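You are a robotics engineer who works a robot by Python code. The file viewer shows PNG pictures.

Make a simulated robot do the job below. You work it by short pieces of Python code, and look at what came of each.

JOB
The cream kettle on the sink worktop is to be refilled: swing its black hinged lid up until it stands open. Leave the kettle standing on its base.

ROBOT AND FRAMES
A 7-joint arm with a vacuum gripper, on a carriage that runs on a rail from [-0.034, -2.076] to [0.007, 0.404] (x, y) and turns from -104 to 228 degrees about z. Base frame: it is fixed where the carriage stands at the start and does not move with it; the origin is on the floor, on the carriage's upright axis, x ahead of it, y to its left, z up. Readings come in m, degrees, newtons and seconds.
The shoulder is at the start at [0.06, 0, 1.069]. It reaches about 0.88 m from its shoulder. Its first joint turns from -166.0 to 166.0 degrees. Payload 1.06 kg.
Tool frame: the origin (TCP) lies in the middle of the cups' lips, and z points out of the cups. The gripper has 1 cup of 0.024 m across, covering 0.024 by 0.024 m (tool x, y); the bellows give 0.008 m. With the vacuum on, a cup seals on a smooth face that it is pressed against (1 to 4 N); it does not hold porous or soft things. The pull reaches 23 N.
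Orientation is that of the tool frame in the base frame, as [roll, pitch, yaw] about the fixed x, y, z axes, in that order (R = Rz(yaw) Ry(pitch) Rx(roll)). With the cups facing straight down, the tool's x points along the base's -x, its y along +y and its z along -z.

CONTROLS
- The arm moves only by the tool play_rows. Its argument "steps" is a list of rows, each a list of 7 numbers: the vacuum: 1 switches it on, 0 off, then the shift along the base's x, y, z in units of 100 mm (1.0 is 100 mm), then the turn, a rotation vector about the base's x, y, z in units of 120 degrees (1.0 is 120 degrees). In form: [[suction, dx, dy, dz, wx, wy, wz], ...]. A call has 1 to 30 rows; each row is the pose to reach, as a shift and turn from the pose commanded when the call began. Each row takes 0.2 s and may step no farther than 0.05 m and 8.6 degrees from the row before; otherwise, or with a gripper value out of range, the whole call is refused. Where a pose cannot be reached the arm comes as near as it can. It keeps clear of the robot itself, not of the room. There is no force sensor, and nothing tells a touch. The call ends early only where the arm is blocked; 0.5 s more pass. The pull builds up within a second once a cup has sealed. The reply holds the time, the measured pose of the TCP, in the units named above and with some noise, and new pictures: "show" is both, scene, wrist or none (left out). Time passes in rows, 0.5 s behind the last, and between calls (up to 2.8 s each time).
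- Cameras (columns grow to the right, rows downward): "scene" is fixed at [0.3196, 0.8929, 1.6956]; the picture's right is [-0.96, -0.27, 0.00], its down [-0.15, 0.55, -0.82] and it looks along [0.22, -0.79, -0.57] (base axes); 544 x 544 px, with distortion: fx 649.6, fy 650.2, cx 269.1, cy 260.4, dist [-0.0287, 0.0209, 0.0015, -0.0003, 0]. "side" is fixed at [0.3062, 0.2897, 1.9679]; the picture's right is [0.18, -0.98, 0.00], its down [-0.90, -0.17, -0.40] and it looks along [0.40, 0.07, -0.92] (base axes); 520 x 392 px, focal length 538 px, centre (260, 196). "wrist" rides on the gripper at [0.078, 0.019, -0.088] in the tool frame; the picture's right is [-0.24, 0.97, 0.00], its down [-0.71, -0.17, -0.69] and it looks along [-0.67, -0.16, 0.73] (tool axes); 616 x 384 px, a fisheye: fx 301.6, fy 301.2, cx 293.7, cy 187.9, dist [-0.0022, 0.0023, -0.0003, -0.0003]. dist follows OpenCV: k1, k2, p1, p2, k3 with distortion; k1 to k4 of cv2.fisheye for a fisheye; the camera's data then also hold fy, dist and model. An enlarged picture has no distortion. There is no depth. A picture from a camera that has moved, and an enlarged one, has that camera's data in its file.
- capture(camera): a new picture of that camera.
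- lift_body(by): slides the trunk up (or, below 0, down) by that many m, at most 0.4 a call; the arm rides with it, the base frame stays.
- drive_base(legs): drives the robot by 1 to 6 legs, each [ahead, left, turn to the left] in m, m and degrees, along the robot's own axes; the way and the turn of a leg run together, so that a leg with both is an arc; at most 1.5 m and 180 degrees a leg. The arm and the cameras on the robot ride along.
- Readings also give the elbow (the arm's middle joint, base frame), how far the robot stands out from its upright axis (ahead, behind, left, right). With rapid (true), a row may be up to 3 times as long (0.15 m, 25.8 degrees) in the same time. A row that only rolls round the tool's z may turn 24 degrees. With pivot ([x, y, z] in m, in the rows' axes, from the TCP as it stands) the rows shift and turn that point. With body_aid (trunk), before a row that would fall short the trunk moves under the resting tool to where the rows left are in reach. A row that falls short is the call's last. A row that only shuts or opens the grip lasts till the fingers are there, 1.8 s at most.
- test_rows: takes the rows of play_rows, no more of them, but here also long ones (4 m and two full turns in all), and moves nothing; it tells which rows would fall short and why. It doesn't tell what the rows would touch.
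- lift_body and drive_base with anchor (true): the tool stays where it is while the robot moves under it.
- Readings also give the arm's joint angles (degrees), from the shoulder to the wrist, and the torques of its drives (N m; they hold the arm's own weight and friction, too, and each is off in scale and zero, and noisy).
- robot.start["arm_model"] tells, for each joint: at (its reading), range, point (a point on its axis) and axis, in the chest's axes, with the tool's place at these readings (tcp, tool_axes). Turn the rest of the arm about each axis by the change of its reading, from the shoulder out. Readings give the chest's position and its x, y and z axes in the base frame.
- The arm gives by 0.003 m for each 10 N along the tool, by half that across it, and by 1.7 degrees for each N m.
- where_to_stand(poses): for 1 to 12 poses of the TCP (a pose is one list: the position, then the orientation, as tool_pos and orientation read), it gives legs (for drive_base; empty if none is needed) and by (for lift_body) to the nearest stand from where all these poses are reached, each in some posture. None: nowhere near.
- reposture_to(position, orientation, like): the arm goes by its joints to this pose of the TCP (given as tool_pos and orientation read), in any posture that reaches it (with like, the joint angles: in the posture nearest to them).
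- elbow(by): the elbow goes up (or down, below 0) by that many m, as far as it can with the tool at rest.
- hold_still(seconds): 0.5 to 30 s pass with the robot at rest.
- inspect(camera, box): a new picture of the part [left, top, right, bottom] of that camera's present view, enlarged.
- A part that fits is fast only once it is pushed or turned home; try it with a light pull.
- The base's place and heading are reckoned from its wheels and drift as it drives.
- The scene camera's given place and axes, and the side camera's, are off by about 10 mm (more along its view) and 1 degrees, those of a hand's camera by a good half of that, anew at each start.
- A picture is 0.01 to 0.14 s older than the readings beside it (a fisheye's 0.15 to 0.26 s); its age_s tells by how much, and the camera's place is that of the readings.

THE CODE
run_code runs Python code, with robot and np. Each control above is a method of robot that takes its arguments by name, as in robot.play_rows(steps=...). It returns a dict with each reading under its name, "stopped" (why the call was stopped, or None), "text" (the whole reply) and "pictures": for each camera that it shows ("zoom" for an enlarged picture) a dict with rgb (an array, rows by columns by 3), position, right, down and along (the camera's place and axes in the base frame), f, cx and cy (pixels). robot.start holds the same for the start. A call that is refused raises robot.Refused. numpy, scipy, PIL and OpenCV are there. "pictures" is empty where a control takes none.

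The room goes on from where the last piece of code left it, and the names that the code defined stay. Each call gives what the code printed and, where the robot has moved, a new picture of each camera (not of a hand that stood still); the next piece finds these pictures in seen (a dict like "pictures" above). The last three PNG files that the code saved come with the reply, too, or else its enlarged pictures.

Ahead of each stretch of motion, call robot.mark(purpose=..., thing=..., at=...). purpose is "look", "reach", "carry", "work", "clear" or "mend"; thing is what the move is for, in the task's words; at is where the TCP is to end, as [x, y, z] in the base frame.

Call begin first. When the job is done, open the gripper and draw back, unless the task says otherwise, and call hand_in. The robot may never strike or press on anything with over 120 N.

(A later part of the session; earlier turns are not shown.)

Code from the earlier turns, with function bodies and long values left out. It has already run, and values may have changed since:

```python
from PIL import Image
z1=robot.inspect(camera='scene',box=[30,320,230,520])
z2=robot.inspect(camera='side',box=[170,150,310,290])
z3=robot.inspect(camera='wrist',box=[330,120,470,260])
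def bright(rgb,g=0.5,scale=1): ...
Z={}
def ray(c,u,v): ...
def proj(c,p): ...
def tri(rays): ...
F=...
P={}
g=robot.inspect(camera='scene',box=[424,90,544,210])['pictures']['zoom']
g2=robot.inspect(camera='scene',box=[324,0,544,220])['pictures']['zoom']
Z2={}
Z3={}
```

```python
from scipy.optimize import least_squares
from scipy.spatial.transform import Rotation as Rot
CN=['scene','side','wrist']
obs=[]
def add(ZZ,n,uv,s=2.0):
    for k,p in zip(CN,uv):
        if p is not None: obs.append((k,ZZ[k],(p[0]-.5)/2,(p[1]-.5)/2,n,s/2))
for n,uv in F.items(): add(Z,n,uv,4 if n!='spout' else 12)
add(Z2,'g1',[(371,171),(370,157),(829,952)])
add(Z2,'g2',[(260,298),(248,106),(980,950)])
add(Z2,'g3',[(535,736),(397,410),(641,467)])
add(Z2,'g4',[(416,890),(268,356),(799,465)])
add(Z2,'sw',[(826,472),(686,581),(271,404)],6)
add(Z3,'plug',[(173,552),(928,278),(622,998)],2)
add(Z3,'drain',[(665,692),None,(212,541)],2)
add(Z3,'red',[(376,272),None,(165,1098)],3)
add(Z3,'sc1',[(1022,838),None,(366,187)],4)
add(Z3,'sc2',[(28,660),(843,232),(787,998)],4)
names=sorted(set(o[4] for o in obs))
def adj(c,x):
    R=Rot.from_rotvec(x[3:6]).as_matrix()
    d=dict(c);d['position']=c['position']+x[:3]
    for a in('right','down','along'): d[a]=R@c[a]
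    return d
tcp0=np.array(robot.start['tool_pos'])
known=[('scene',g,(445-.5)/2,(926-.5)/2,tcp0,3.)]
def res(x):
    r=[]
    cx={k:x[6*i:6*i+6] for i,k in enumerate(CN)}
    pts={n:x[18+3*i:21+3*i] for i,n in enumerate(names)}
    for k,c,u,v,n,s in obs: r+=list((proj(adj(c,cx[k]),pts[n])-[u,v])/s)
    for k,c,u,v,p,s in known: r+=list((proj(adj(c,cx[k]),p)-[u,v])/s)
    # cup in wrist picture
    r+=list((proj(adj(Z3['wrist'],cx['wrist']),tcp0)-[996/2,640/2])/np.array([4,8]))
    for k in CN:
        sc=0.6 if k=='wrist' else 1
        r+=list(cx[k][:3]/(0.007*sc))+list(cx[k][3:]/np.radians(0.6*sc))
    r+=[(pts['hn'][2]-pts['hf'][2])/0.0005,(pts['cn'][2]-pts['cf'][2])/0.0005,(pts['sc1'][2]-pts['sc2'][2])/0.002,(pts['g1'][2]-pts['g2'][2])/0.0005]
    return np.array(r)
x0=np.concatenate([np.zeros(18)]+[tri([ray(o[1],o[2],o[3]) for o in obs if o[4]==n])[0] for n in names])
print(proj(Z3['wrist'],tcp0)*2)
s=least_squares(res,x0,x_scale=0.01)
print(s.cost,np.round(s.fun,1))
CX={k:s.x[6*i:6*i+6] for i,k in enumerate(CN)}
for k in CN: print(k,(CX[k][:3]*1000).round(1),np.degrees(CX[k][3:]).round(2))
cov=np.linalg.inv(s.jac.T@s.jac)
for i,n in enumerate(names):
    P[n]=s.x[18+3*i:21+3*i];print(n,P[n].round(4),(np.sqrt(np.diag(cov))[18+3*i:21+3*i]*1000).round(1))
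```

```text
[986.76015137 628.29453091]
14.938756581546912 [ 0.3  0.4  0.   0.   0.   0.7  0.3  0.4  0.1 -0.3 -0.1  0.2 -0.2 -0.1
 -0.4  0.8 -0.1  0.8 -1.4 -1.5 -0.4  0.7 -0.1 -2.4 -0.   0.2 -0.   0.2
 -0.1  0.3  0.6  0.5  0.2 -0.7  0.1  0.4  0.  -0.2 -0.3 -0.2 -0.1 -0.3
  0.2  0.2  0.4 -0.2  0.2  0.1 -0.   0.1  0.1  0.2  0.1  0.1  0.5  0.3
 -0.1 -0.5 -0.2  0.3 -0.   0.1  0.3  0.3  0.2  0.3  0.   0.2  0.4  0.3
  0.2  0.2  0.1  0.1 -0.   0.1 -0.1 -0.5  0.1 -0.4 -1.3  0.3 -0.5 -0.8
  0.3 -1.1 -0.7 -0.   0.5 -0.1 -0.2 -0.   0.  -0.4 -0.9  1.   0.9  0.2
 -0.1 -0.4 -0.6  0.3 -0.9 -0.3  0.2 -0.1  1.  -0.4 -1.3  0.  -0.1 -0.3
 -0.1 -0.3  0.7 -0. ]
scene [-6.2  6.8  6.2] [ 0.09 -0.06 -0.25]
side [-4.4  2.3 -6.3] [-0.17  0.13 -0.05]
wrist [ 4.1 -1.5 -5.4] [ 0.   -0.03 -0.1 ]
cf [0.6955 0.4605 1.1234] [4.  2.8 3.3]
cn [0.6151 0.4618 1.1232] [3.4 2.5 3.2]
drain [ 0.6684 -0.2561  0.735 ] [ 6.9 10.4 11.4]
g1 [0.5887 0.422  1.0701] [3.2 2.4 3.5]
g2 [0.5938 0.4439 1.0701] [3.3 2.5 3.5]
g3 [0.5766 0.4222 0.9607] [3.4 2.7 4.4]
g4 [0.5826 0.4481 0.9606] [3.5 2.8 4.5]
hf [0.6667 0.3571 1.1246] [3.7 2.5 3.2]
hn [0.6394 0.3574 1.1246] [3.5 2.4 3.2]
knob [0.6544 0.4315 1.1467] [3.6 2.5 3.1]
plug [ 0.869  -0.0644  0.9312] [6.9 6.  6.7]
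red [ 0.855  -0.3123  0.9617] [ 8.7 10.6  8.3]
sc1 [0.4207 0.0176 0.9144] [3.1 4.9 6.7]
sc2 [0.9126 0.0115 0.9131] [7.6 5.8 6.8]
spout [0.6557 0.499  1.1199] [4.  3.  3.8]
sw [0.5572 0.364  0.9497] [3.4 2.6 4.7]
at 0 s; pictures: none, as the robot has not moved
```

```python
A={k:adj(Z[k],CX[k]) for k in CN}
def onz(c,u,v,z):
    o,d=ray(c,(u-.5)/2,(v-.5)/2);return o+d*(z-o[2])/d[2]
for z in (1.128,1.131,1.134,1.137,1.14):
    print(z,proj(A['wrist'],[*P['knob'][:2],z])*2, proj(A['scene'],[*P['knob'][:2],z])*2)
edge=[(299,131),(400,87),(500,77),(620,102),(745,183),(805,300),(817,400),(785,525),(700,618),(600,674),(480,699),(350,678),(250,622),(187,543)]
E=np.array([onz(A['side'],u,v,1.124) for u,v in edge])
f=least_squares(lambda x:np.hypot(E[:,0]-x[0],E[:,1]-x[1])-x[2],[.654,.418,.058]);print(f.x,(f.fun*1000).round(1))
H=(P['hn']+P['hf'])/2
print(H, np.degrees(np.arctan2(*(P['cf']-P['cn'])[[1,0]])),np.degrees(np.arctan2(*(P['hf']-P['hn'])[[1,0]])), np.degrees(np.arctan2(*(P['knob']-H)[:2])))
# handle
print('handle',tri([ray(adj(z3['pictures']['zoom'],CX['wrist']),90,438),ray(adj(z2['pictures']['zoom'],CX['side']),400,178),ray(adj(z1['pictures']['zoom'],CX['scene']),318,78)]))
R0=Rot.from_euler('xyz',[180,0,180],degrees=True)
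def pose(th,p0,R0=R0):
    R=Rot.from_rotvec(np.radians(th)*np.array([1,0,0.]))
    return list(H+R.apply(p0-H))+list((R*R0).as_euler('xyz',degrees=True))
p0=np.array([0.654,0.402,1.133])
poses=[pose(0,p0+[0,0,.06])]+[pose(t,p0) for t in (0,20,40,60,80,100,110)]+[pose(105,p0+[0,0,.06])]
r=robot.where_to_stand(poses=[[float(a) for a in p] for p in poses]);print(r['text'])
```

```text
1.128 [665.07263523 678.7525058 ] [456.10381777 581.19432117]
1.131 [671.02506459 692.86102044] [452.65930562 565.19537036]
1.134 [677.02695265 707.08676265] [449.1995318  549.12553274]
1.137 [683.07891841 721.4311996 ] [445.72439467 532.98433611]
1.14 [689.18159125 735.89582301] [442.23379167 516.77130413]
[0.65465502 0.41851504 0.05879249] [-0.1  0.3  0.1 -0.1  0.5 -0.6 -0.4  0.6 -0.1 -0.2  0.2  0.2  0.2 -0.6]
[0.65304929 0.35724768 1.12459152] -0.9157317157135995 -0.5178052030296488 1.009088802719243
handle (array([0.65174835, 0.30378657, 1.09852525]), [array([1.1, 0.9, 1.4]), array([-1.7, -2. , -0.7]), array([ 0.6,  1. , -0.7])])
legs: [[0.0046, 0.2842, 0.0]]
by: 0.1
at 0 s; pictures: scene, wrist, side
```

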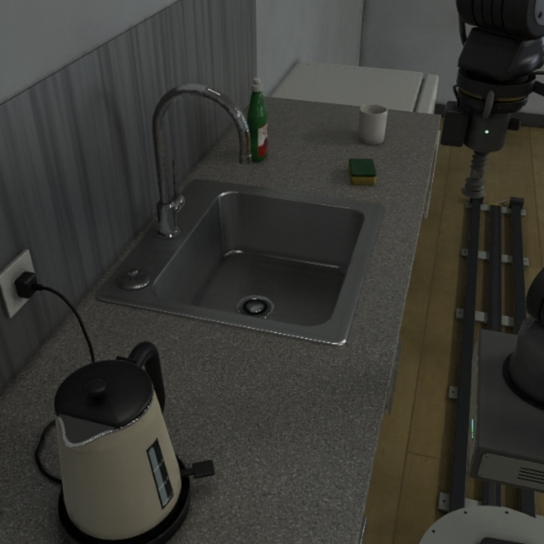

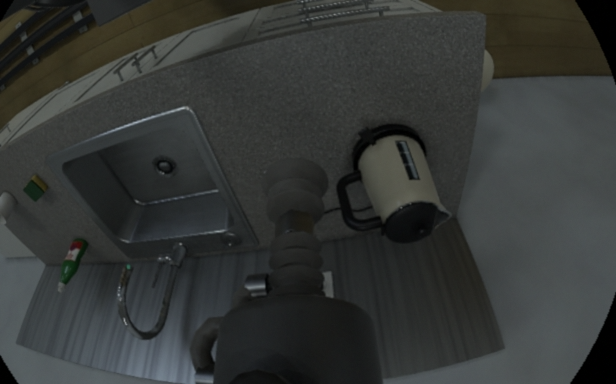

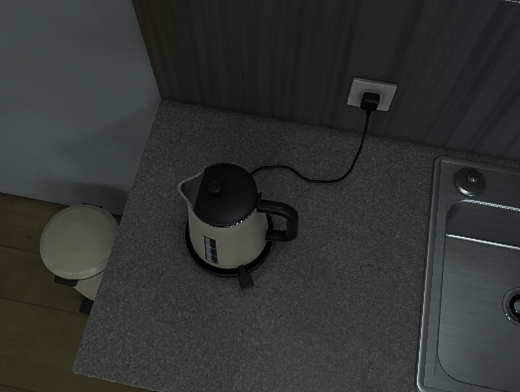

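```python
M=robot.start['arm_model']
q0=np.array(M['at']);PT=np.array(M['point']);AX=np.array(M['axis']);RG=np.array(M['range'])
def fk(q,chest):
    R=np.eye(3);t=np.zeros(3);js=[]
    for i in range(7):
        js.append(R@PT[i]+t+chest)
        Ri=Rot.from_rotvec(AX[i]/np.linalg.norm(AX[i])*np.radians(q[i]-q0[i])).as_matrix()
        t=t+R@(PT[i]-Ri@PT[i]);R=R@Ri
    return R@np.array(M['tcp'])+t+chest,R@np.array(M['tool_axes']).T,js
def ik(ps,q,chest):
    Rt=Rot.from_euler('xyz',ps[3:],degrees=True)
    def r(x):
        p,R,_=fk(x,chest)
        return np.r_[(p-ps[:3])*1000,(Rot.from_matrix(R)*Rt.inv()).as_rotvec()*300,(x-q)*0.02]
    s=least_squares(r,np.clip(q,RG[:,0]+.01,RG[:,1]-.01),bounds=(RG[:,0],RG[:,1]))
    return s.x,np.linalg.norm(s.fun[:6])
p0=np.array([0.654,0.400,1.131])
for by,dz in ((0.284,0.1),(0.30,0.06)):
    chest=np.array([0.004,by,1.0687+dz]);q=q0.copy()
    ps=fk(q,chest)[0];ph=p0+[0,0,.04]
    for a in np.linspace(0,1,8):
        q,e=ik(np.r_[ps*(1-a)+ph*a,180,0,180],q,chest)
    print(by,dz,'hover',q.round(0),round(e,2))
    for t in range(0,111,10):
        q,e=ik(np.array(pose(t,p0)),q,chest);print(t,q.round(0),round(e,2),fk(q,chest)[2][3].round(2),fk(q,chest)[2][5].round(2))
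```

```text
0.284 0.1 hover [-16.  43. -10.  56.   7.  81.   8.] 0.0
0 [-16.  44. -10.  61.   7.  75.   8.] 0.0 [0.31 0.35 1.38] [0.65 0.4  1.33]
10 [-11.  42.  -6.  63.  14.  74.   3.] 0.0 [0.31 0.33 1.39] [0.65 0.36 1.33]
20 [-5. 42. -2. 65. 22. 74. -2.] 0.0 [0.31 0.31 1.39] [0.65 0.33 1.33]
30 [ 0. 42.  2. 66. 30. 74. -8.] 0.0 [0.31 0.28 1.39] [0.65 0.29 1.32]
40 [  6.  42.   6.  67.  37.  75. -13.] 0.0 [0.31 0.26 1.39] [0.65 0.26 1.31]
50 [ 11.  44.   9.  68.  45.  78. -18.] 0.0 [0.32 0.24 1.38] [0.65 0.23 1.29]
60 [ 15.  46.  13.  68.  51.  80. -22.] 0.0 [0.32 0.22 1.37] [0.65 0.2  1.26]
70 [ 19.  50.  16.  69.  57.  83. -26.] 0.0 [0.33 0.2  1.36] [0.65 0.18 1.23]
80 [ 23.  53.  20.  68.  63.  87. -29.] 0.0 [0.33 0.19 1.34] [0.65 0.16 1.2 ]
90 [ 25.  57.  23.  68.  67.  90. -31.] 0.0 [0.34 0.17 1.32] [0.65 0.15 1.17]
100 [ 27.  62.  26.  67.  72.  94. -33.] 0.0 [0.35 0.16 1.29] [0.65 0.15 1.13]
110 [ 29.  67.  29.  66.  76.  98. -35.] 0.0 [0.35 0.15 1.27] [0.65 0.15 1.09]
0.3 0.06 hover [-14.  42. -10.  51.   7.  87.   6.] 0.0
0 [-15.  42. -10.  57.   7.  81.   6.] 0.0 [0.31 0.36 1.35] [0.65 0.4  1.33]
10 [-10.  41.  -7.  59.  15.  80.   2.] 0.0 [0.31 0.34 1.35] [0.65 0.36 1.33]
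20 [-4. 40. -3. 60. 22. 80. -2.] 0.0 [0.31 0.32 1.36] [0.65 0.33 1.33]
30 [ 1. 40.  0. 62. 30. 80. -7.] 0.0 [0.31 0.3  1.36] [0.65 0.29 1.32]
40 [  6.  41.   4.  63.  38.  81. -11.] 0.0 [0.31 0.28 1.35] [0.65 0.26 1.31]
50 [ 11.  42.   7.  64.  45.  83. -15.] 0.0 [0.31 0.26 1.35] [0.65 0.23 1.29]
60 [ 15.  44.  10.  65.  52.  85. -19.] 0.0 [0.31 0.24 1.34] [0.65 0.2  1.26]
70 [ 19.  47.  14.  65.  59.  88. -22.] 0.0 [0.32 0.22 1.33] [0.65 0.18 1.23]
80 [ 22.  50.  17.  66.  64.  91. -25.] 0.0 [0.32 0.2  1.31] [0.65 0.16 1.2 ]
90 [ 25.  54.  20.  66.  70.  94. -27.] 0.0 [0.33 0.19 1.3 ] [0.65 0.15 1.17]
100 [ 27.  58.  24.  66.  75.  97. -29.] 0.0 [0.34 0.18 1.28] [0.65 0.15 1.13]
110 [ 29.  62.  27.  66.  79. 100. -31.] 0.0 [0.34 0.17 1.25] [0.65 0.15 1.09]
at 0 s; pictures: none, as the robot has not moved
```

```python
robot.mark(purpose='reach',thing="the kettle's black hinged lid",at=[0.654,0.400,1.131])
r=robot.drive_base(legs=[[0.0047,0.29,0]]);print(r['text'])
r=robot.lift_body(by=0.07);print(r['text'])
```

```text
time: 2.3
tool_pos: [0.2732, 0.5799, 1.3831]
orientation: [179.9, 0.0, -179.9]
joint angles: [-48.7, 2.0, 4.9, 62.7, -0.2, 115.2, 53.5]
joint torques: [0.12, -7.24, 0.25, -6.17, 0.19, 0.11, -0.09]
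elbow: [0.0939, 0.3381, 1.4007]
trunk travel left (down, up): [-0.476, 0.114]
robot x, y, heading: [0.0074, 0.3042, 0.1]
stands out: [0.321, 0.223, 0.333, 2.588]
chest position: [0.0045, 0.3003, 1.069]
chest axes: [[1.0, 0.0016, 0.0], [-0.0016, 1.0, -0.0001], [0.0, 0.0001, 1.0]]
time: 3.7
tool_pos: [0.2712, 0.5808, 1.4517]
orientation: [179.9, 0.0, -179.9]
joint angles: [-48.4, 2.0, 5.2, 62.8, -0.2, 115.1, 53.5]
joint torques: [0.0, -6.76, -0.06, -6.37, 0.2, 0.15, -0.1]
elbow: [0.0937, 0.3384, 1.4673]
trunk travel left (down, up): [-0.546, 0.044]
robot x, y, heading: [0.0087, 0.3003, 0.0]
stands out: [0.321, 0.223, 0.333, 2.588]
chest position: [0.0042, 0.2996, 1.1396]
chest axes: [[1.0, 0.0016, 0.0], [-0.0016, 1.0, -0.0001], [0.0, 0.0001, 1.0]]
at 4 s; pictures: scene, wrist, side
```

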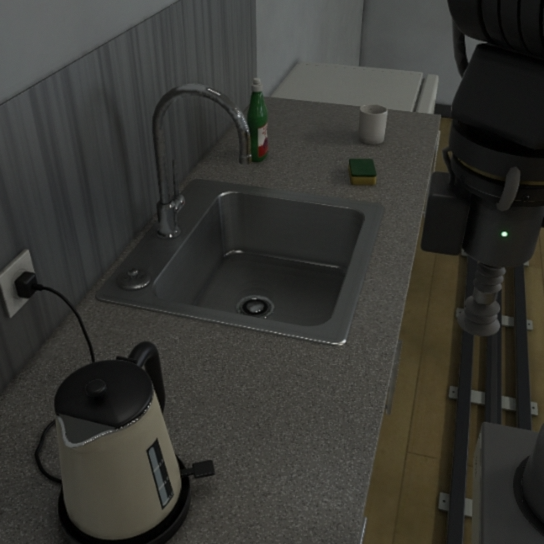

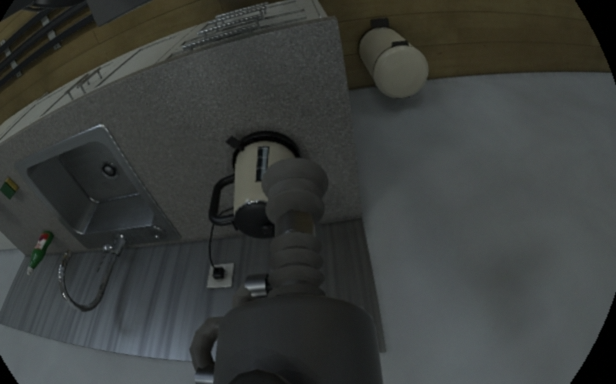

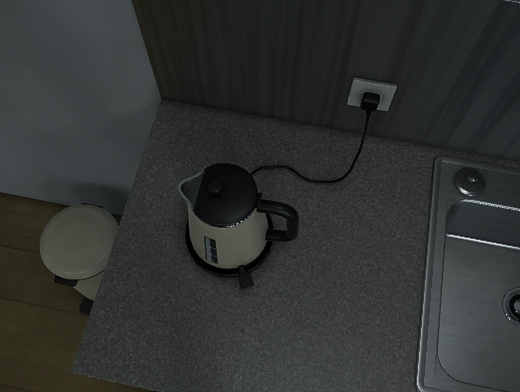

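```python
g1=robot.inspect(camera='scene',box=[424,255,534,365])['pictures']['zoom'];tcp1=np.array(r['tool_pos'])
cur=np.array(r['tool_pos']);Rc=Rot.from_euler('xyz',r['orientation'],degrees=True)
hov=np.array([0.654,0.400,1.163])
Rg=Rot.from_euler('x',2.5,degrees=True)*Rot.from_euler('z',-0.9,degrees=True)*R0
dr=(Rg*Rc.inv()).as_rotvec()
c1=np.array([0.62,0.405,1.30])
ts=np.linspace(0,1,400)
B=np.array([(1-t)**2*cur+2*t*(1-t)*c1+t*t*hov for t in ts])
L=np.r_[0,np.cumsum(np.linalg.norm(np.diff(B,axis=0),axis=1))]
N=19
rows=[]
for i in range(1,N+1):
    a=i/N;a=0.5-0.5*np.cos(np.pi*a)
    p=np.array([np.interp(a*L[-1],L,B[:,j]) for j in range(3)])
    rows.append([0]+[float(v) for v in np.r_[(p-cur)*10,np.degrees(dr*a)/120]])
print(L[-1],np.linalg.norm(np.diff(np.array(rows)[:,1:4],axis=0),axis=1).max())
t=robot.test_rows(steps=rows);print(t['text'])
Image.fromarray(bright(g1['rgb'],0.5,2)).save('g1.png');print(proj(adj(g1,CX['scene']),tcp1)*2)
```

```text
0.5266549075250362 0.4348784424241901
every row is in reach
[554.22790302 679.02730033]
at 4 s; pictures: scene, wrist, side, g1.png
```

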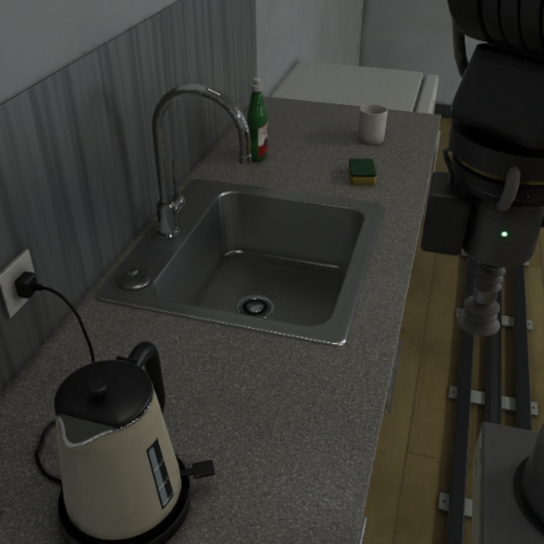

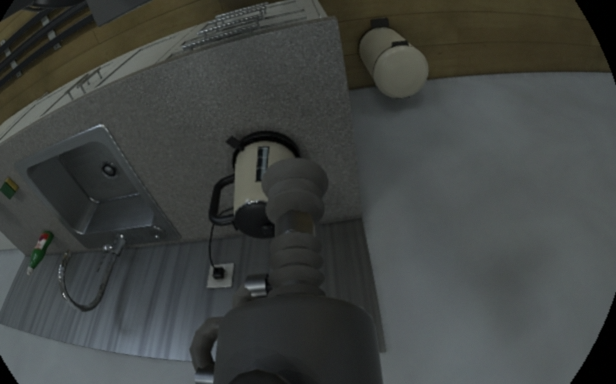

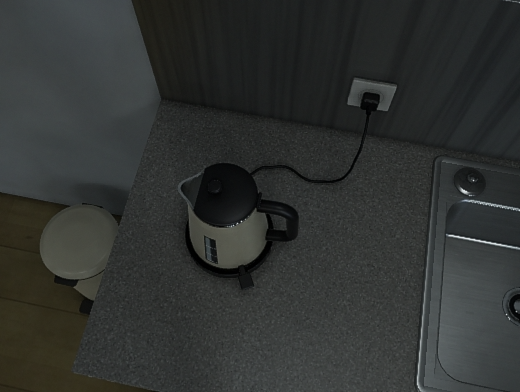

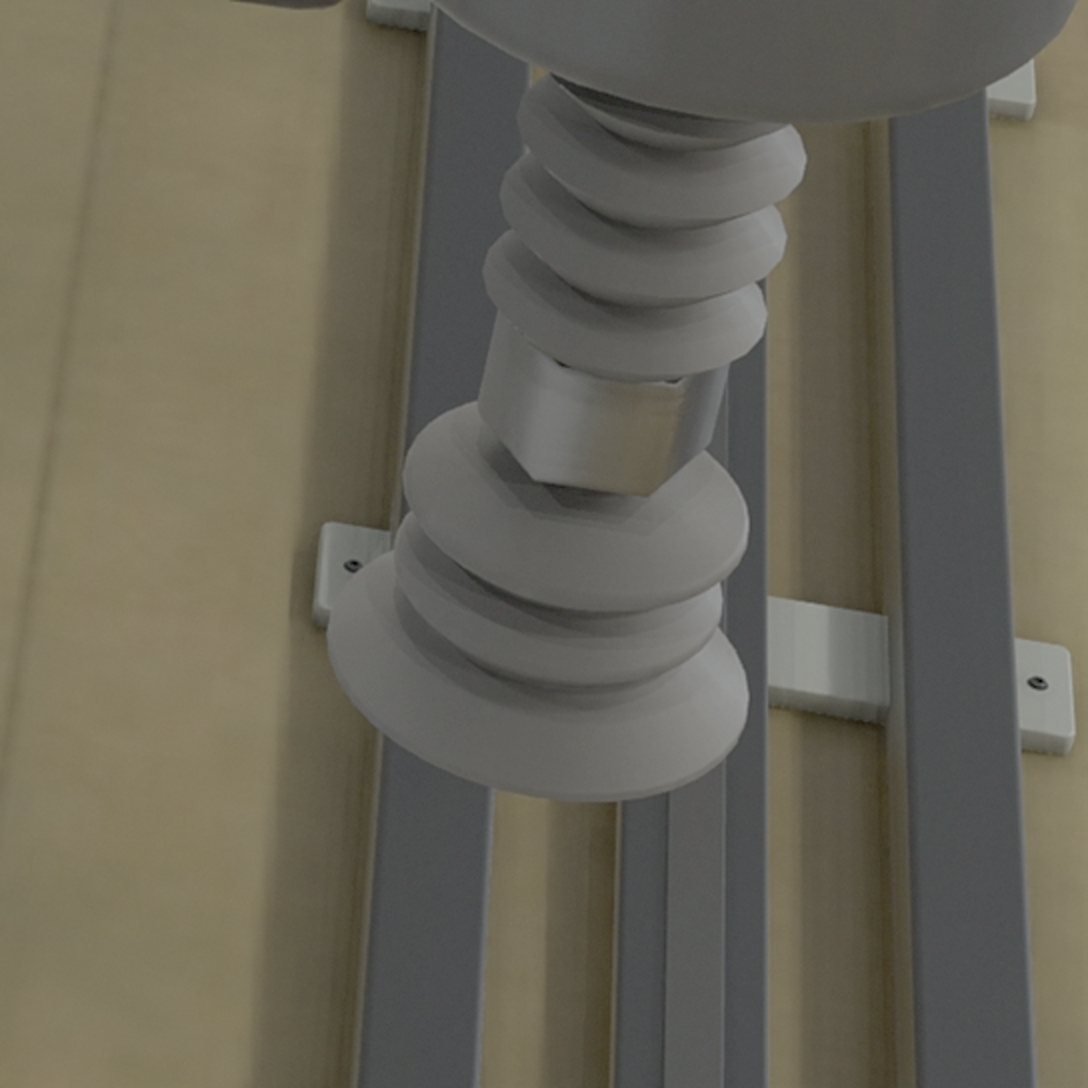

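```python
robot.mark(purpose='reach',thing="the kettle's black hinged lid",at=[float(v) for v in hov])
r=robot.play_rows(steps=rows);print(r['text'])
rh=r
Y={}
Y['scene']=robot.inspect(camera='scene',box=[48,320,168,440])['pictures']['zoom']
Y['side']=robot.inspect(camera='side',box=[175,155,280,235])['pictures']['zoom']
Y['wrist']=robot.inspect(camera='wrist',box=[170,40,450,290])['pictures']['zoom']
for k,v in Y.items():
    Image.fromarray(bright(v['rgb'],0.5,2)).save(f'y_{k}.png')
```

```text
time: 8.0
tool_pos: [0.6526, 0.3998, 1.1636]
orientation: [177.3, -0.2, 179.2]
joint angles: [-13.2, 41.6, -9.2, 54.9, 8.7, 83.7, 6.2]
joint torques: [-0.48, -17.39, -0.52, -6.94, 0.17, 0.11, -0.1]
elbow: [0.3078, 0.3539, 1.3633]
joints allow a turn about the tool's z of: [180.0, -190.0]
trunk travel left (down, up): [-0.546, 0.044]
robot x, y, heading: [0.0087, 0.3003, 0.0]
stands out: [0.691, 0.223, 0.316, 2.588]
chest position: [0.0042, 0.2995, 1.1396]
chest axes: [[1.0, 0.0016, 0.0], [-0.0016, 1.0, 0.0], [0.0, 0.0, 1.0]]
at 8 s; pictures: scene, wrist, side, y_scene.png, y_side.png, y_wrist.png
```

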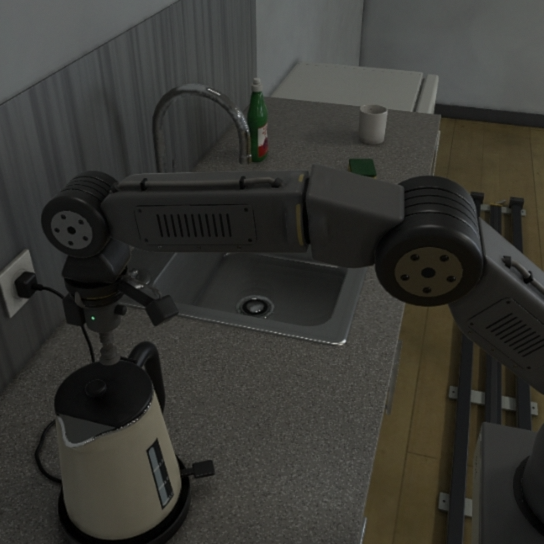

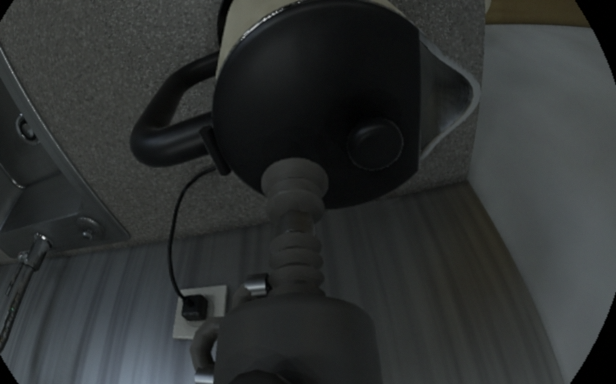

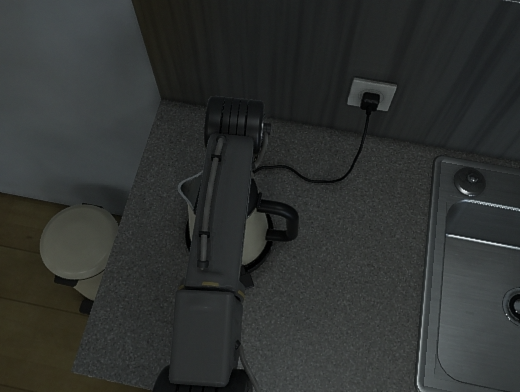

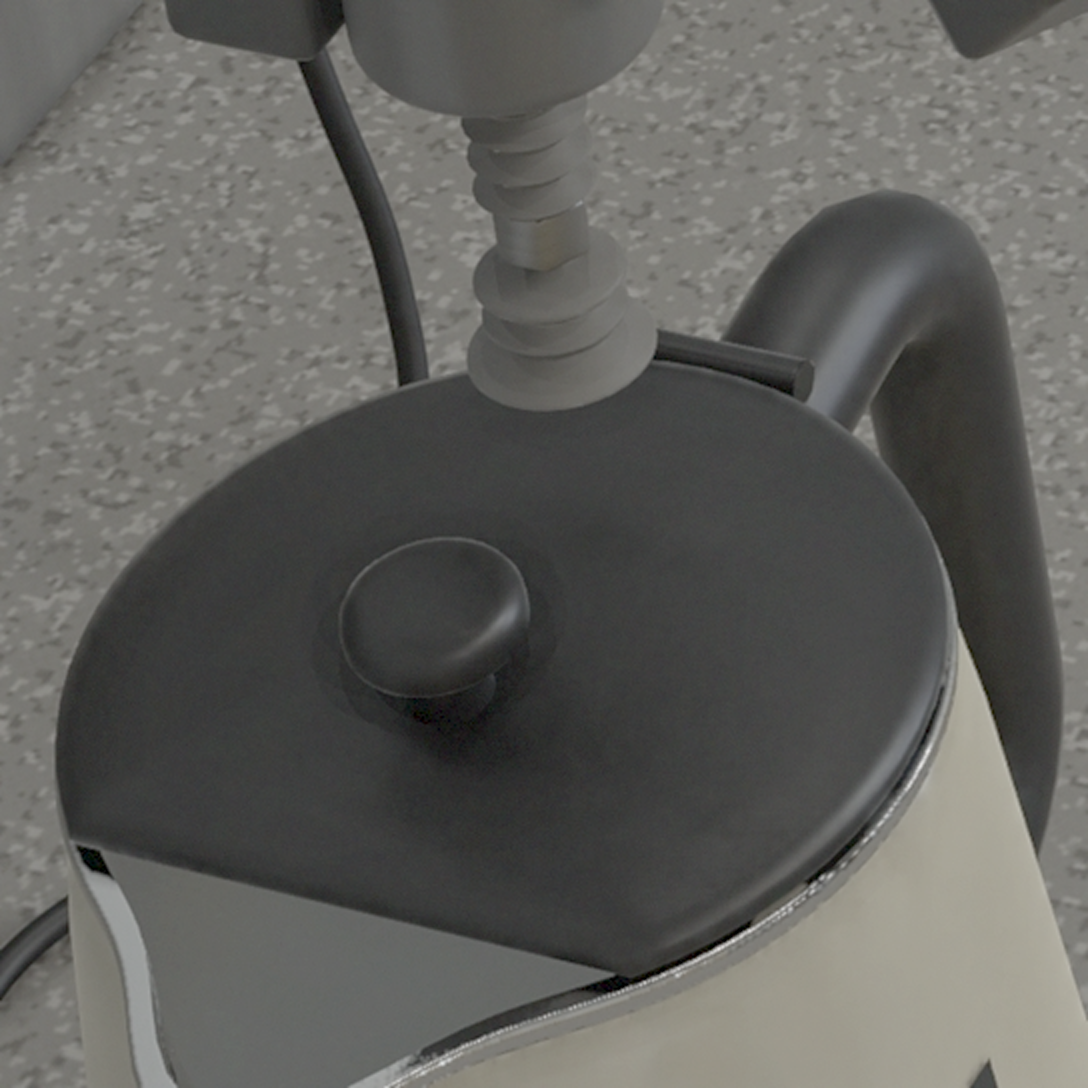

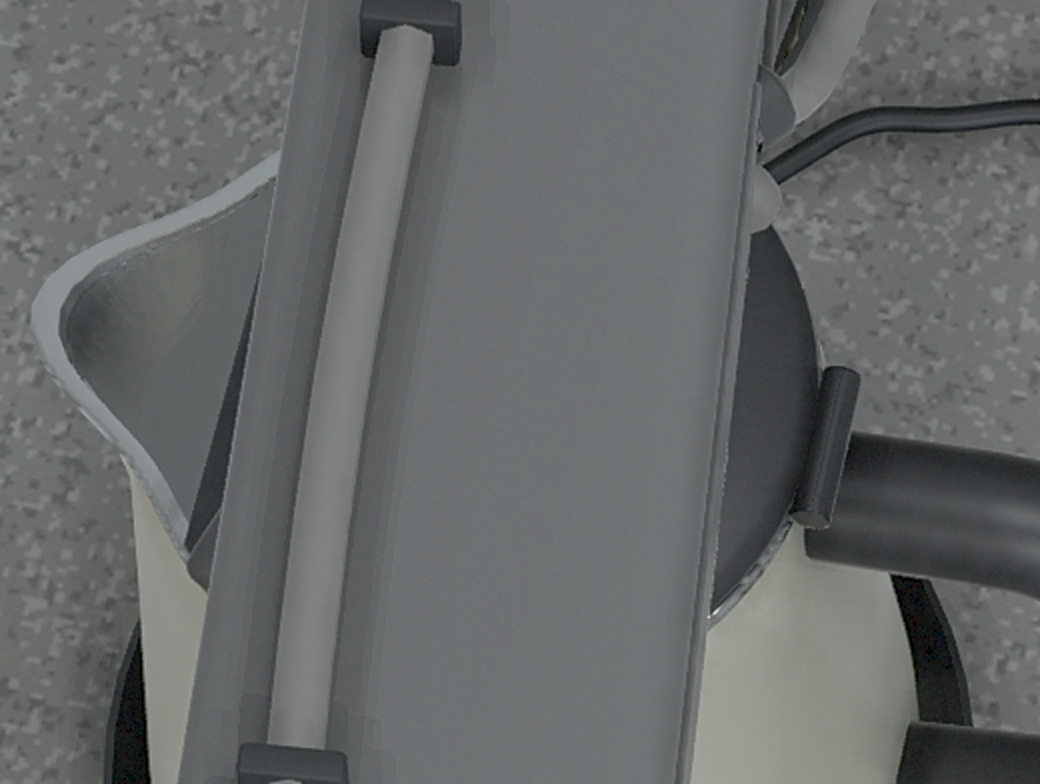

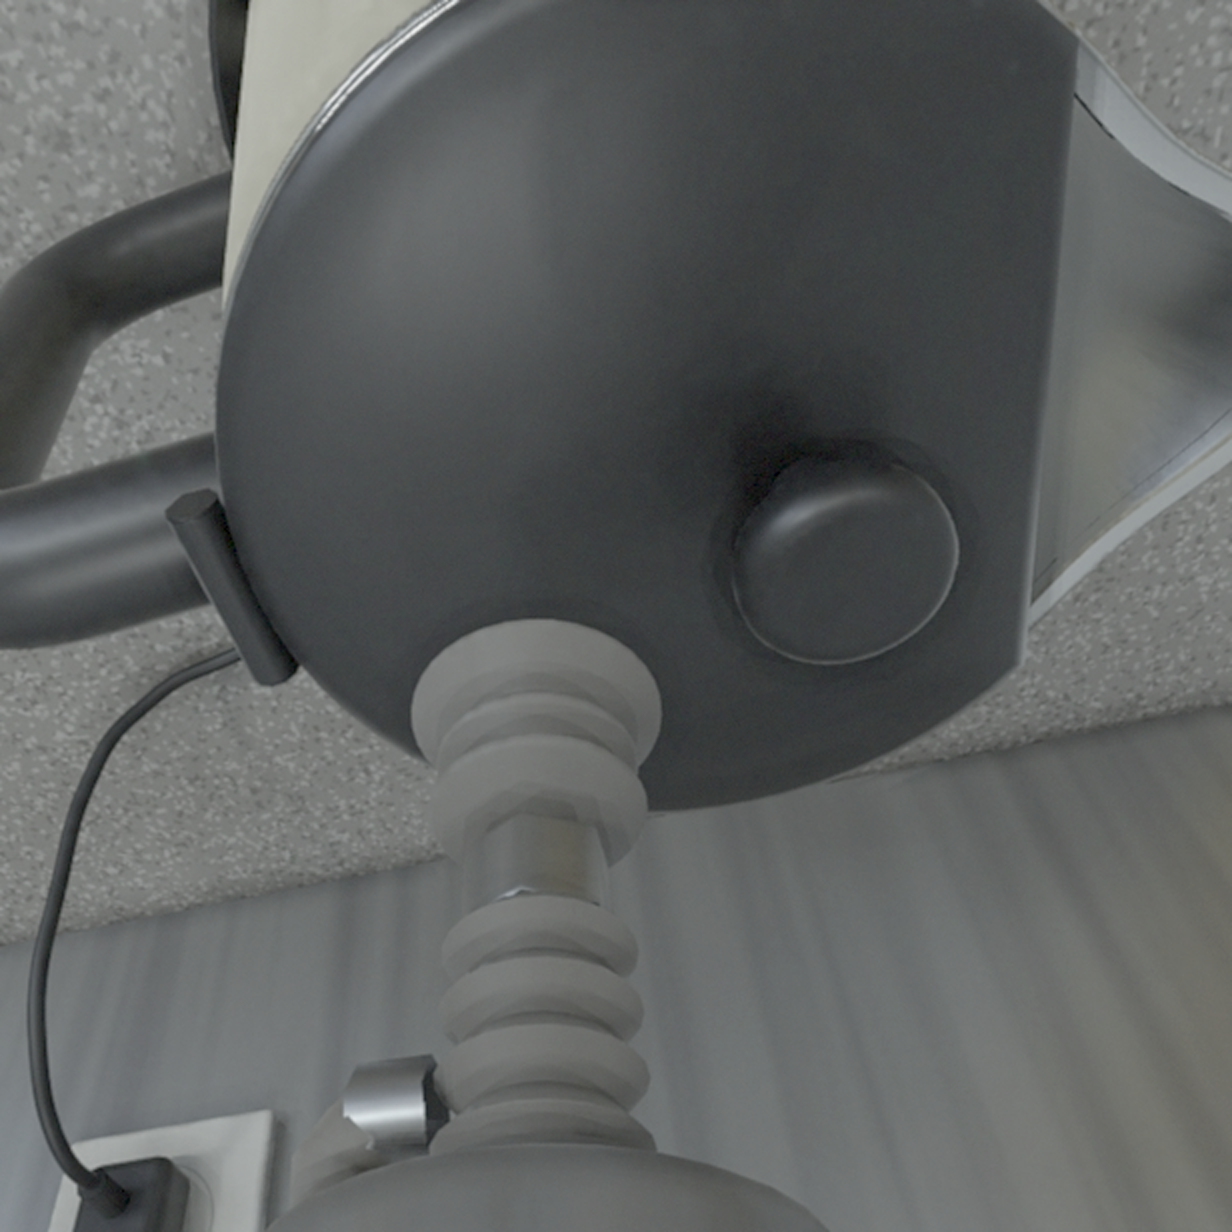

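```python
tcp2=np.array(rh['tool_pos'])
Rw2=Rot.from_euler('xyz',rh['orientation'],degrees=True)*R0.inv()
obs2=[('hn',192,506,4),('hf',276,672,6),('cn',1078,40,8),('cf',1022,664,8),('knob',846,559,5)]
def adjw(c,x,Rw): return adj(c,np.r_[Rw.apply(x[:3]),Rw.apply(x[3:6])])
def res2(x):
    r=list(res(x[:-3]));d=x[-3:]   # true = read + d
    cx={k:x[6*i:6*i+6] for i,k in enumerate(CN)}
    pts={n:x[18+3*i:21+3*i] for i,n in enumerate(names)}
    cw=adjw(Y['wrist'],cx['wrist'],Rw2)
    for n,u,v,sg in obs2: r+=list((proj(cw,pts[n]-d)*2+.5-[u,v])/sg)
    r+=list((proj(cw,tcp2)*2+.5-[537,712])/np.array([3,5]))
    r+=list((proj(adj(Y['scene'],cx['scene']),tcp2+d)*2+.5-[562,344])/5)
    r+=list((proj(adj(g1,cx['scene']),tcp1+d)*2+.5-[538,668])/12)
    r+=list(d/np.array([.002,.004,.001]))
    return np.array(r)
s2=least_squares(res2,np.r_[s.x,0,0,0],x_scale=0.01)
print(s2.cost,np.round(s2.fun[-19:],1));d=s2.x[-3:];print('drift',d)
CX={k:s2.x[6*i:6*i+6] for i,k in enumerate(CN)}
for k in CN: print(k,(CX[k][:3]*1000).round(1),np.degrees(CX[k][3:]).round(2))
for i,n in enumerate(names):
    P[n]=s2.x[18+3*i:21+3*i]-d;print(n,P[n].round(4))
for k in ('scene','side'): CX[k]=CX[k]-np.r_[d,0,0,0]
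A={k:adj(Z[k],CX[k]) for k in ('scene','side')};A['wrist']=adj(Z['wrist'],CX['wrist']-np.r_[d,0,0,0])
H=(P['hn']+P['hf'])/2
print(H, np.degrees(np.arctan2(*(P['cf']-P['cn'])[[1,0]])),np.degrees(np.arctan2(*(P['hf']-P['hn'])[[1,0]])), np.degrees(np.arctan2(*(P['knob']-H)[:2])))
for z in np.arange(1.126,1.138,.002):
    print(round(z,3),proj(A['wrist'],[*P['knob'][:2],z])*2, proj(adj(Y['scene'],CX['scene']),[*P['knob'][:2],z])*2)
```

```text
19.197814164504283 [ 0.1 -0.1  0.4 -0.4 -0.7 -0.9  0.2 -1.2 -0.1  0.7  0.4 -0.1  0.4  0.7
  0.2 -0.1 -0.1 -0.2 -0.3]
drift [-0.00016929 -0.00069104 -0.00030374]
scene [-7.8  9.8  8.8] [ 0.18 -0.12 -0.13]
side [-5.4  2.2 -3.3] [-0.08  0.05  0.04]
wrist [ 2.6 -1.1 -5.7] [ 0.12 -0.2  -0.02]
cf [0.6976 0.4638 1.1233]
cn [0.6168 0.4651 1.1231]
drain [ 0.672  -0.2554  0.732 ]
g1 [0.5903 0.425  1.0696]
g2 [0.5954 0.4471 1.0696]
g3 [0.5782 0.4255 0.9597]
g4 [0.5842 0.4515 0.9597]
hf [0.6688 0.3598 1.1243]
hn [0.6413 0.3601 1.1242]
knob [0.656  0.4347 1.1466]
plug [ 0.8733 -0.0632  0.9294]
red [ 0.86   -0.3131  0.9592]
sc1 [0.4222 0.0191 0.9127]
sc2 [0.917  0.0132 0.9114]
spout [0.6574 0.5025 1.1199]
sw [0.5589 0.367  0.9486]
[0.65502543 0.3599578  1.1242853 ] -0.9065407913051983 -0.5387496301941488 0.756586629449592
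1.126 [661.7471549  669.58313035] [459.21923781 726.43484892]
1.128 [665.69363139 678.89743944] [456.91840034 715.86891026]
1.13 [669.66169462 688.26269663] [454.61080552 705.27194037]
1.132 [673.65152218 697.67932109] [452.29642353 694.64380234]
1.134 [677.66329362 707.1477366 ] [449.97522438 683.98435847]
1.136 [681.69719049 716.66837161] [447.64717791 673.29347023]
1.138 [685.75339633 726.24165931] [445.31225378 662.57099828]
at 8 s; pictures: none, as the robot has not moved
```

```python
cur=np.array([0.653,0.400,1.1635]);tg=np.array([0.6556,0.4035,1.1283])
robot.mark(purpose='reach',thing="the kettle's black hinged lid",at=[float(v) for v in tg])
D=tg-cur
rows=[[1,float(D[0]*b*10),float(D[1]*b*10),float(D[2]*a*10),0,0,0] for a,b in ((.2,.4),(.48,.85),(.72,1),(.87,1),(.95,1),(1,1))]
r=robot.play_rows(steps=rows);print(r['text'])
rg=r
def look(tag,sb=[48,320,168,440],wb=[170,40,450,290],db=None):
    o={}
    o['scene']=robot.inspect(camera='scene',box=sb)['pictures']['zoom']
    o['wrist']=robot.inspect(camera='wrist',box=wb)['pictures']['zoom']
    if db: o['side']=robot.inspect(camera='side',box=db)['pictures']['zoom']
    for k,v in o.items(): Image.fromarray(bright(v['rgb'],0.5,2)).save(f'{tag}_{k}.png')
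    return o
G=look('g')
```

```text
time: 9.3
tool_pos: [0.6573, 0.4025, 1.1324]
orientation: [177.1, 0.0, 179.2]
joint angles: [-13.3, 42.7, -8.8, 58.3, 9.0, 79.1, 6.0]
joint torques: [-0.9, -0.95, 0.92, 2.6, 0.34, 0.16, -0.16]
elbow: [0.3091, 0.3565, 1.3599]
joints allow a turn about the tool's z of: [180.0, -190.0]
trunk travel left (down, up): [-0.546, 0.044]
robot x, y, heading: [0.0087, 0.3003, 0.0]
stands out: [0.693, 0.223, 0.316, 2.588]
chest position: [0.0038, 0.2994, 1.1398]
chest axes: [[1.0, 0.0016, 0.0004], [-0.0016, 1.0, 0.0001], [-0.0004, -0.0001, 1.0]]
at 9 s; pictures: scene, wrist, side, g_scene.png, g_wrist.png
```

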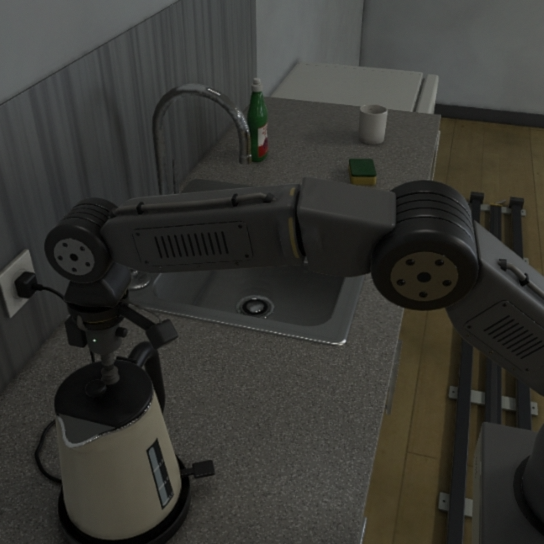

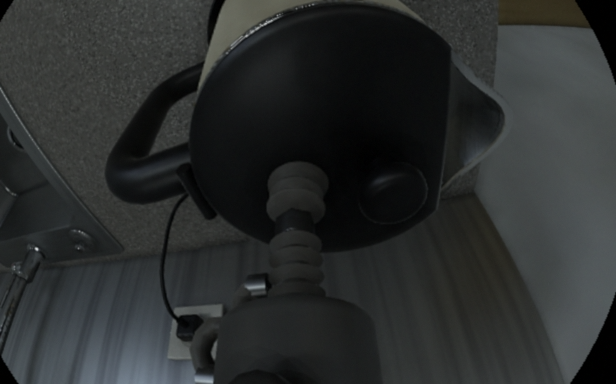

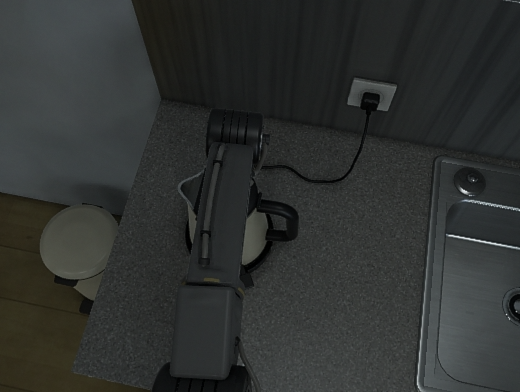

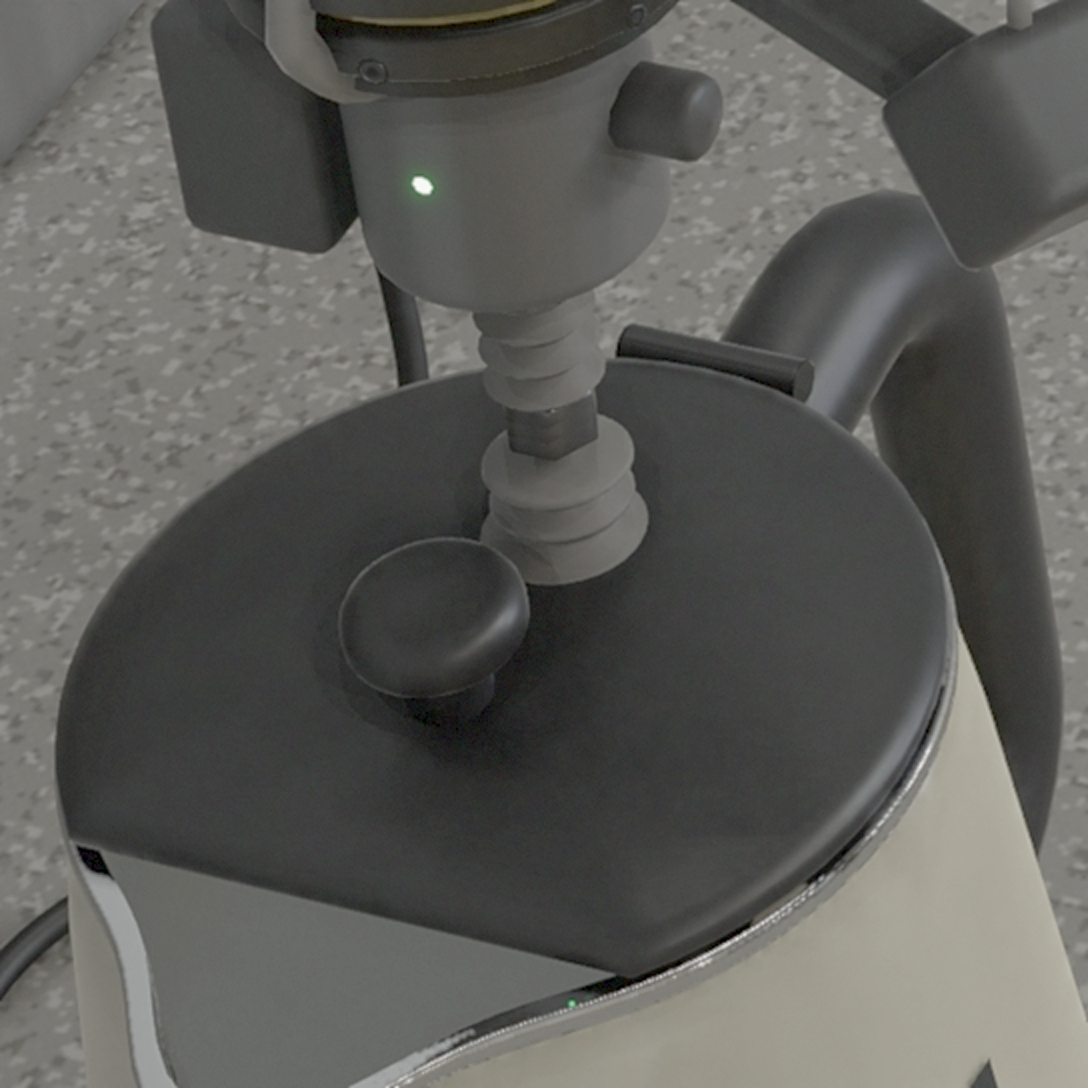

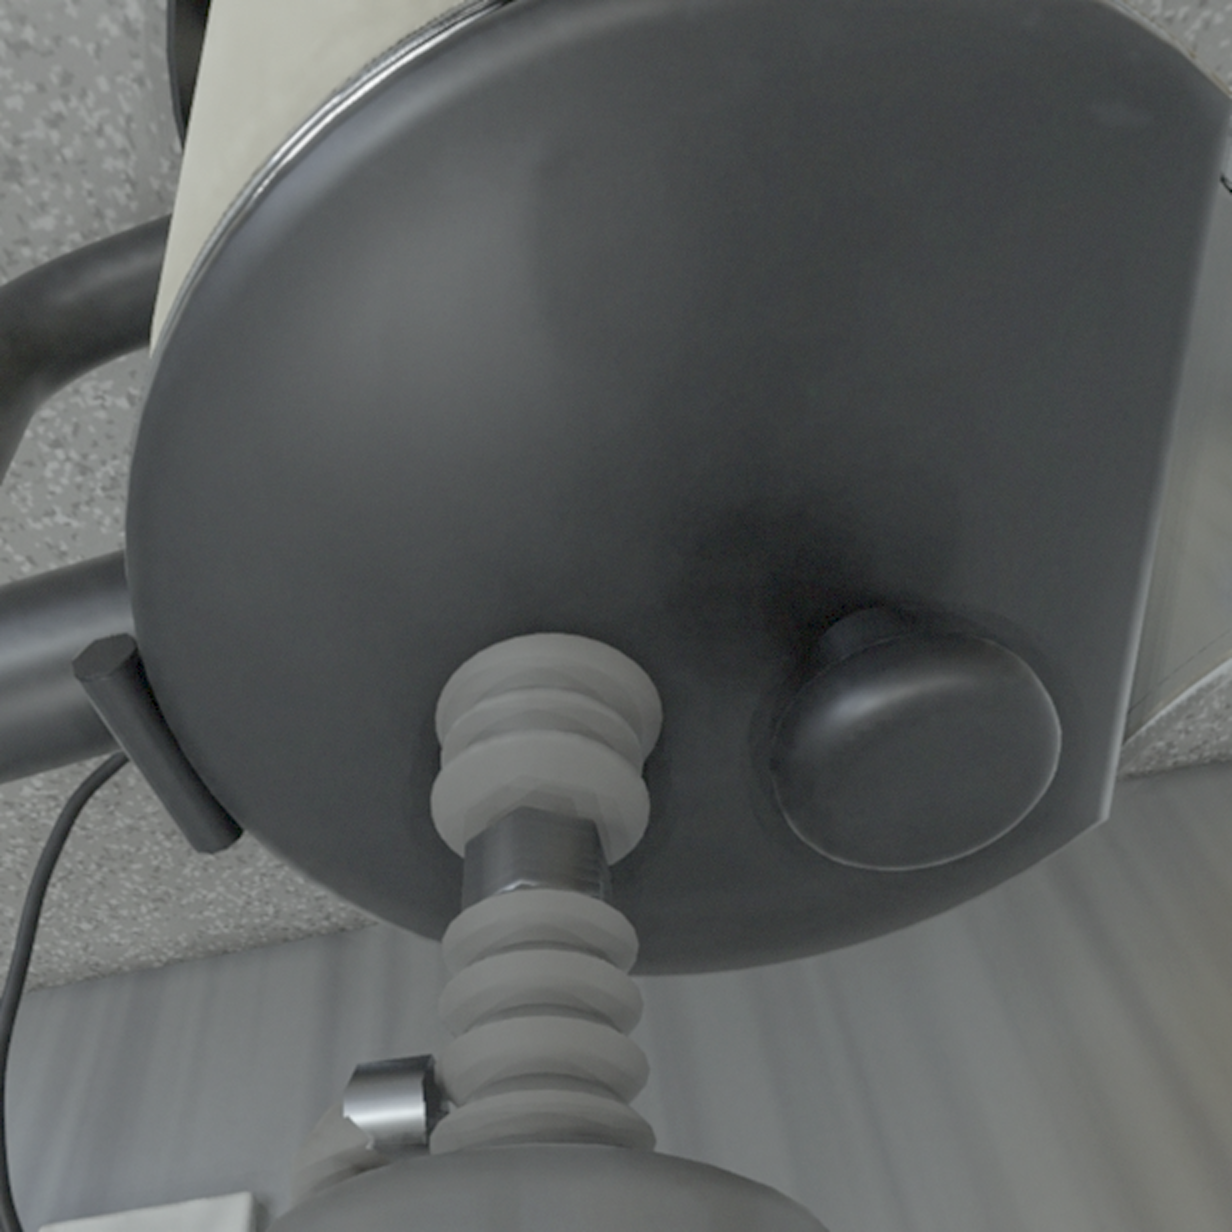

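```python
def toolR(r): return Rot.from_euler('xyz',r['orientation'],degrees=True)
def fit_tcp(pic,r,ob,th=0):
    cw=adjw(pic,CX['wrist'],toolR(r)*R0.inv())
    Rl=Rot.from_rotvec(ax*np.radians(th))
    f=least_squares(lambda d:np.concatenate([proj(cw,H+Rl.apply(P[n]-H)-d)*2+.5-[u,v] for n,u,v in ob]),np.zeros(3),x_scale=.001)
    return np.array(r['tool_pos'])+f.x,f.fun.round(1)
ax=Rot.from_euler('z',-0.8,degrees=True).apply([1,0,0])
print(G['wrist']['position'],rg['tool_pos'])
print(fit_tcp(Y['wrist'],rh,[o[:3] for o in obs2]))
pg,e=fit_tcp(G['wrist'],rg,[('hn',105,658),('hf',216,838),('knob',917,750),('cf',1106,820)]);print(pg,e)
c=robot.capture(camera='wrist');print(c['text'],c['pictures']['wrist']['position'])
def arc_rows(ths,C0,th0,pg,vac=1):
    out=[]
    for t in ths:
        p=H+Rot.from_rotvec(ax*np.radians(t)).apply(pg-H)
        out.append([vac]+[float(v) for v in np.r_[(p-C0)*10,ax*(t-th0)/120]])
    return out,p
rows,_=arc_rows(np.arange(4,105,4),tg,0,pg)
print(robot.test_rows(steps=rows)['text'])
```

```text
[0.5802 0.417  1.2217] [0.6573, 0.4025, 1.1324]
(array([0.65244994, 0.39982569, 1.16313761]), array([ 0.2,  2.7,  2.5,  0.7, -3.8, -4.1,  2.2, -7. ,  0.6,  6.9]))
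[0.65649359 0.40195639 1.13047563] [ -2.6   2.2   2.   -2.6   0.9   8.2  -0.3 -11.6]
taken [0.5802 0.417  1.2217]
every row is in reach
at 9 s; pictures: scene, wrist, side
```

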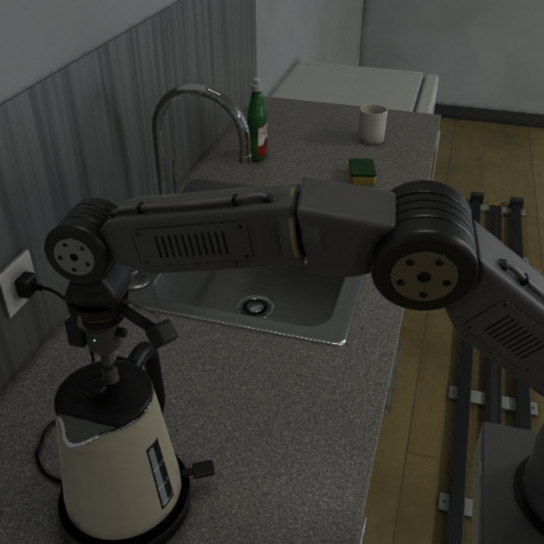

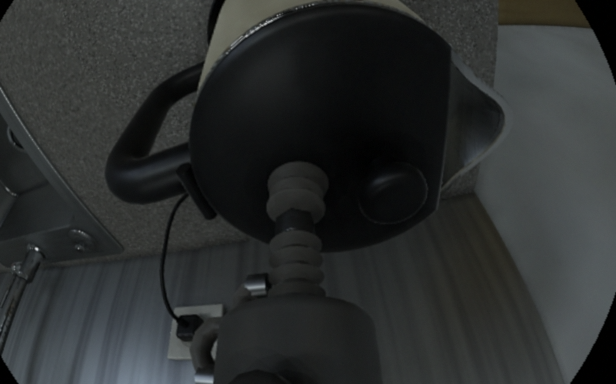

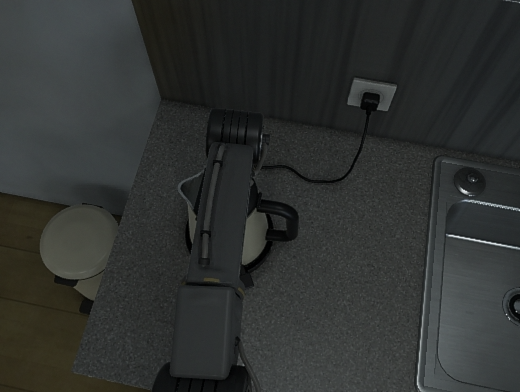

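```python
pg=np.array([0.6560,0.4030,1.1315])
rows,C1=arc_rows([1,4,8,12],tg,0,pg)
robot.mark(purpose='work',thing="swing the kettle's black hinged lid up",at=[float(v) for v in C1])
r=robot.play_rows(steps=rows);print(r['text'],C1)
r1=r
G1=look('a',sb=[30,330,230,530])
```

```text
time: 10.4
tool_pos: [0.6567, 0.3992, 1.14]
orientation: [165.5, -0.2, 179.3]
joint angles: [-7.0, 41.3, -4.3, 60.1, 17.7, 78.2, 0.9]
joint torques: [-3.36, -5.94, 1.7, -1.36, 0.51, -0.39, -0.11]
elbow: [0.3095, 0.3277, 1.3645]
joints allow a turn about the tool's z of: [180.0, -190.0]
trunk travel left (down, up): [-0.546, 0.044]
robot x, y, heading: [0.0087, 0.3003, 0.0]
stands out: [0.694, 0.223, 0.316, 2.588]
chest position: [0.004, 0.2992, 1.1396]
chest axes: [[1.0, 0.0016, 0.0002], [-0.0016, 1.0, 0.0003], [-0.0002, -0.0003, 1.0]] [0.65596592 0.40055944 1.14029327]
at 10 s; pictures: scene, wrist, side, a_scene.png, a_wrist.png
```

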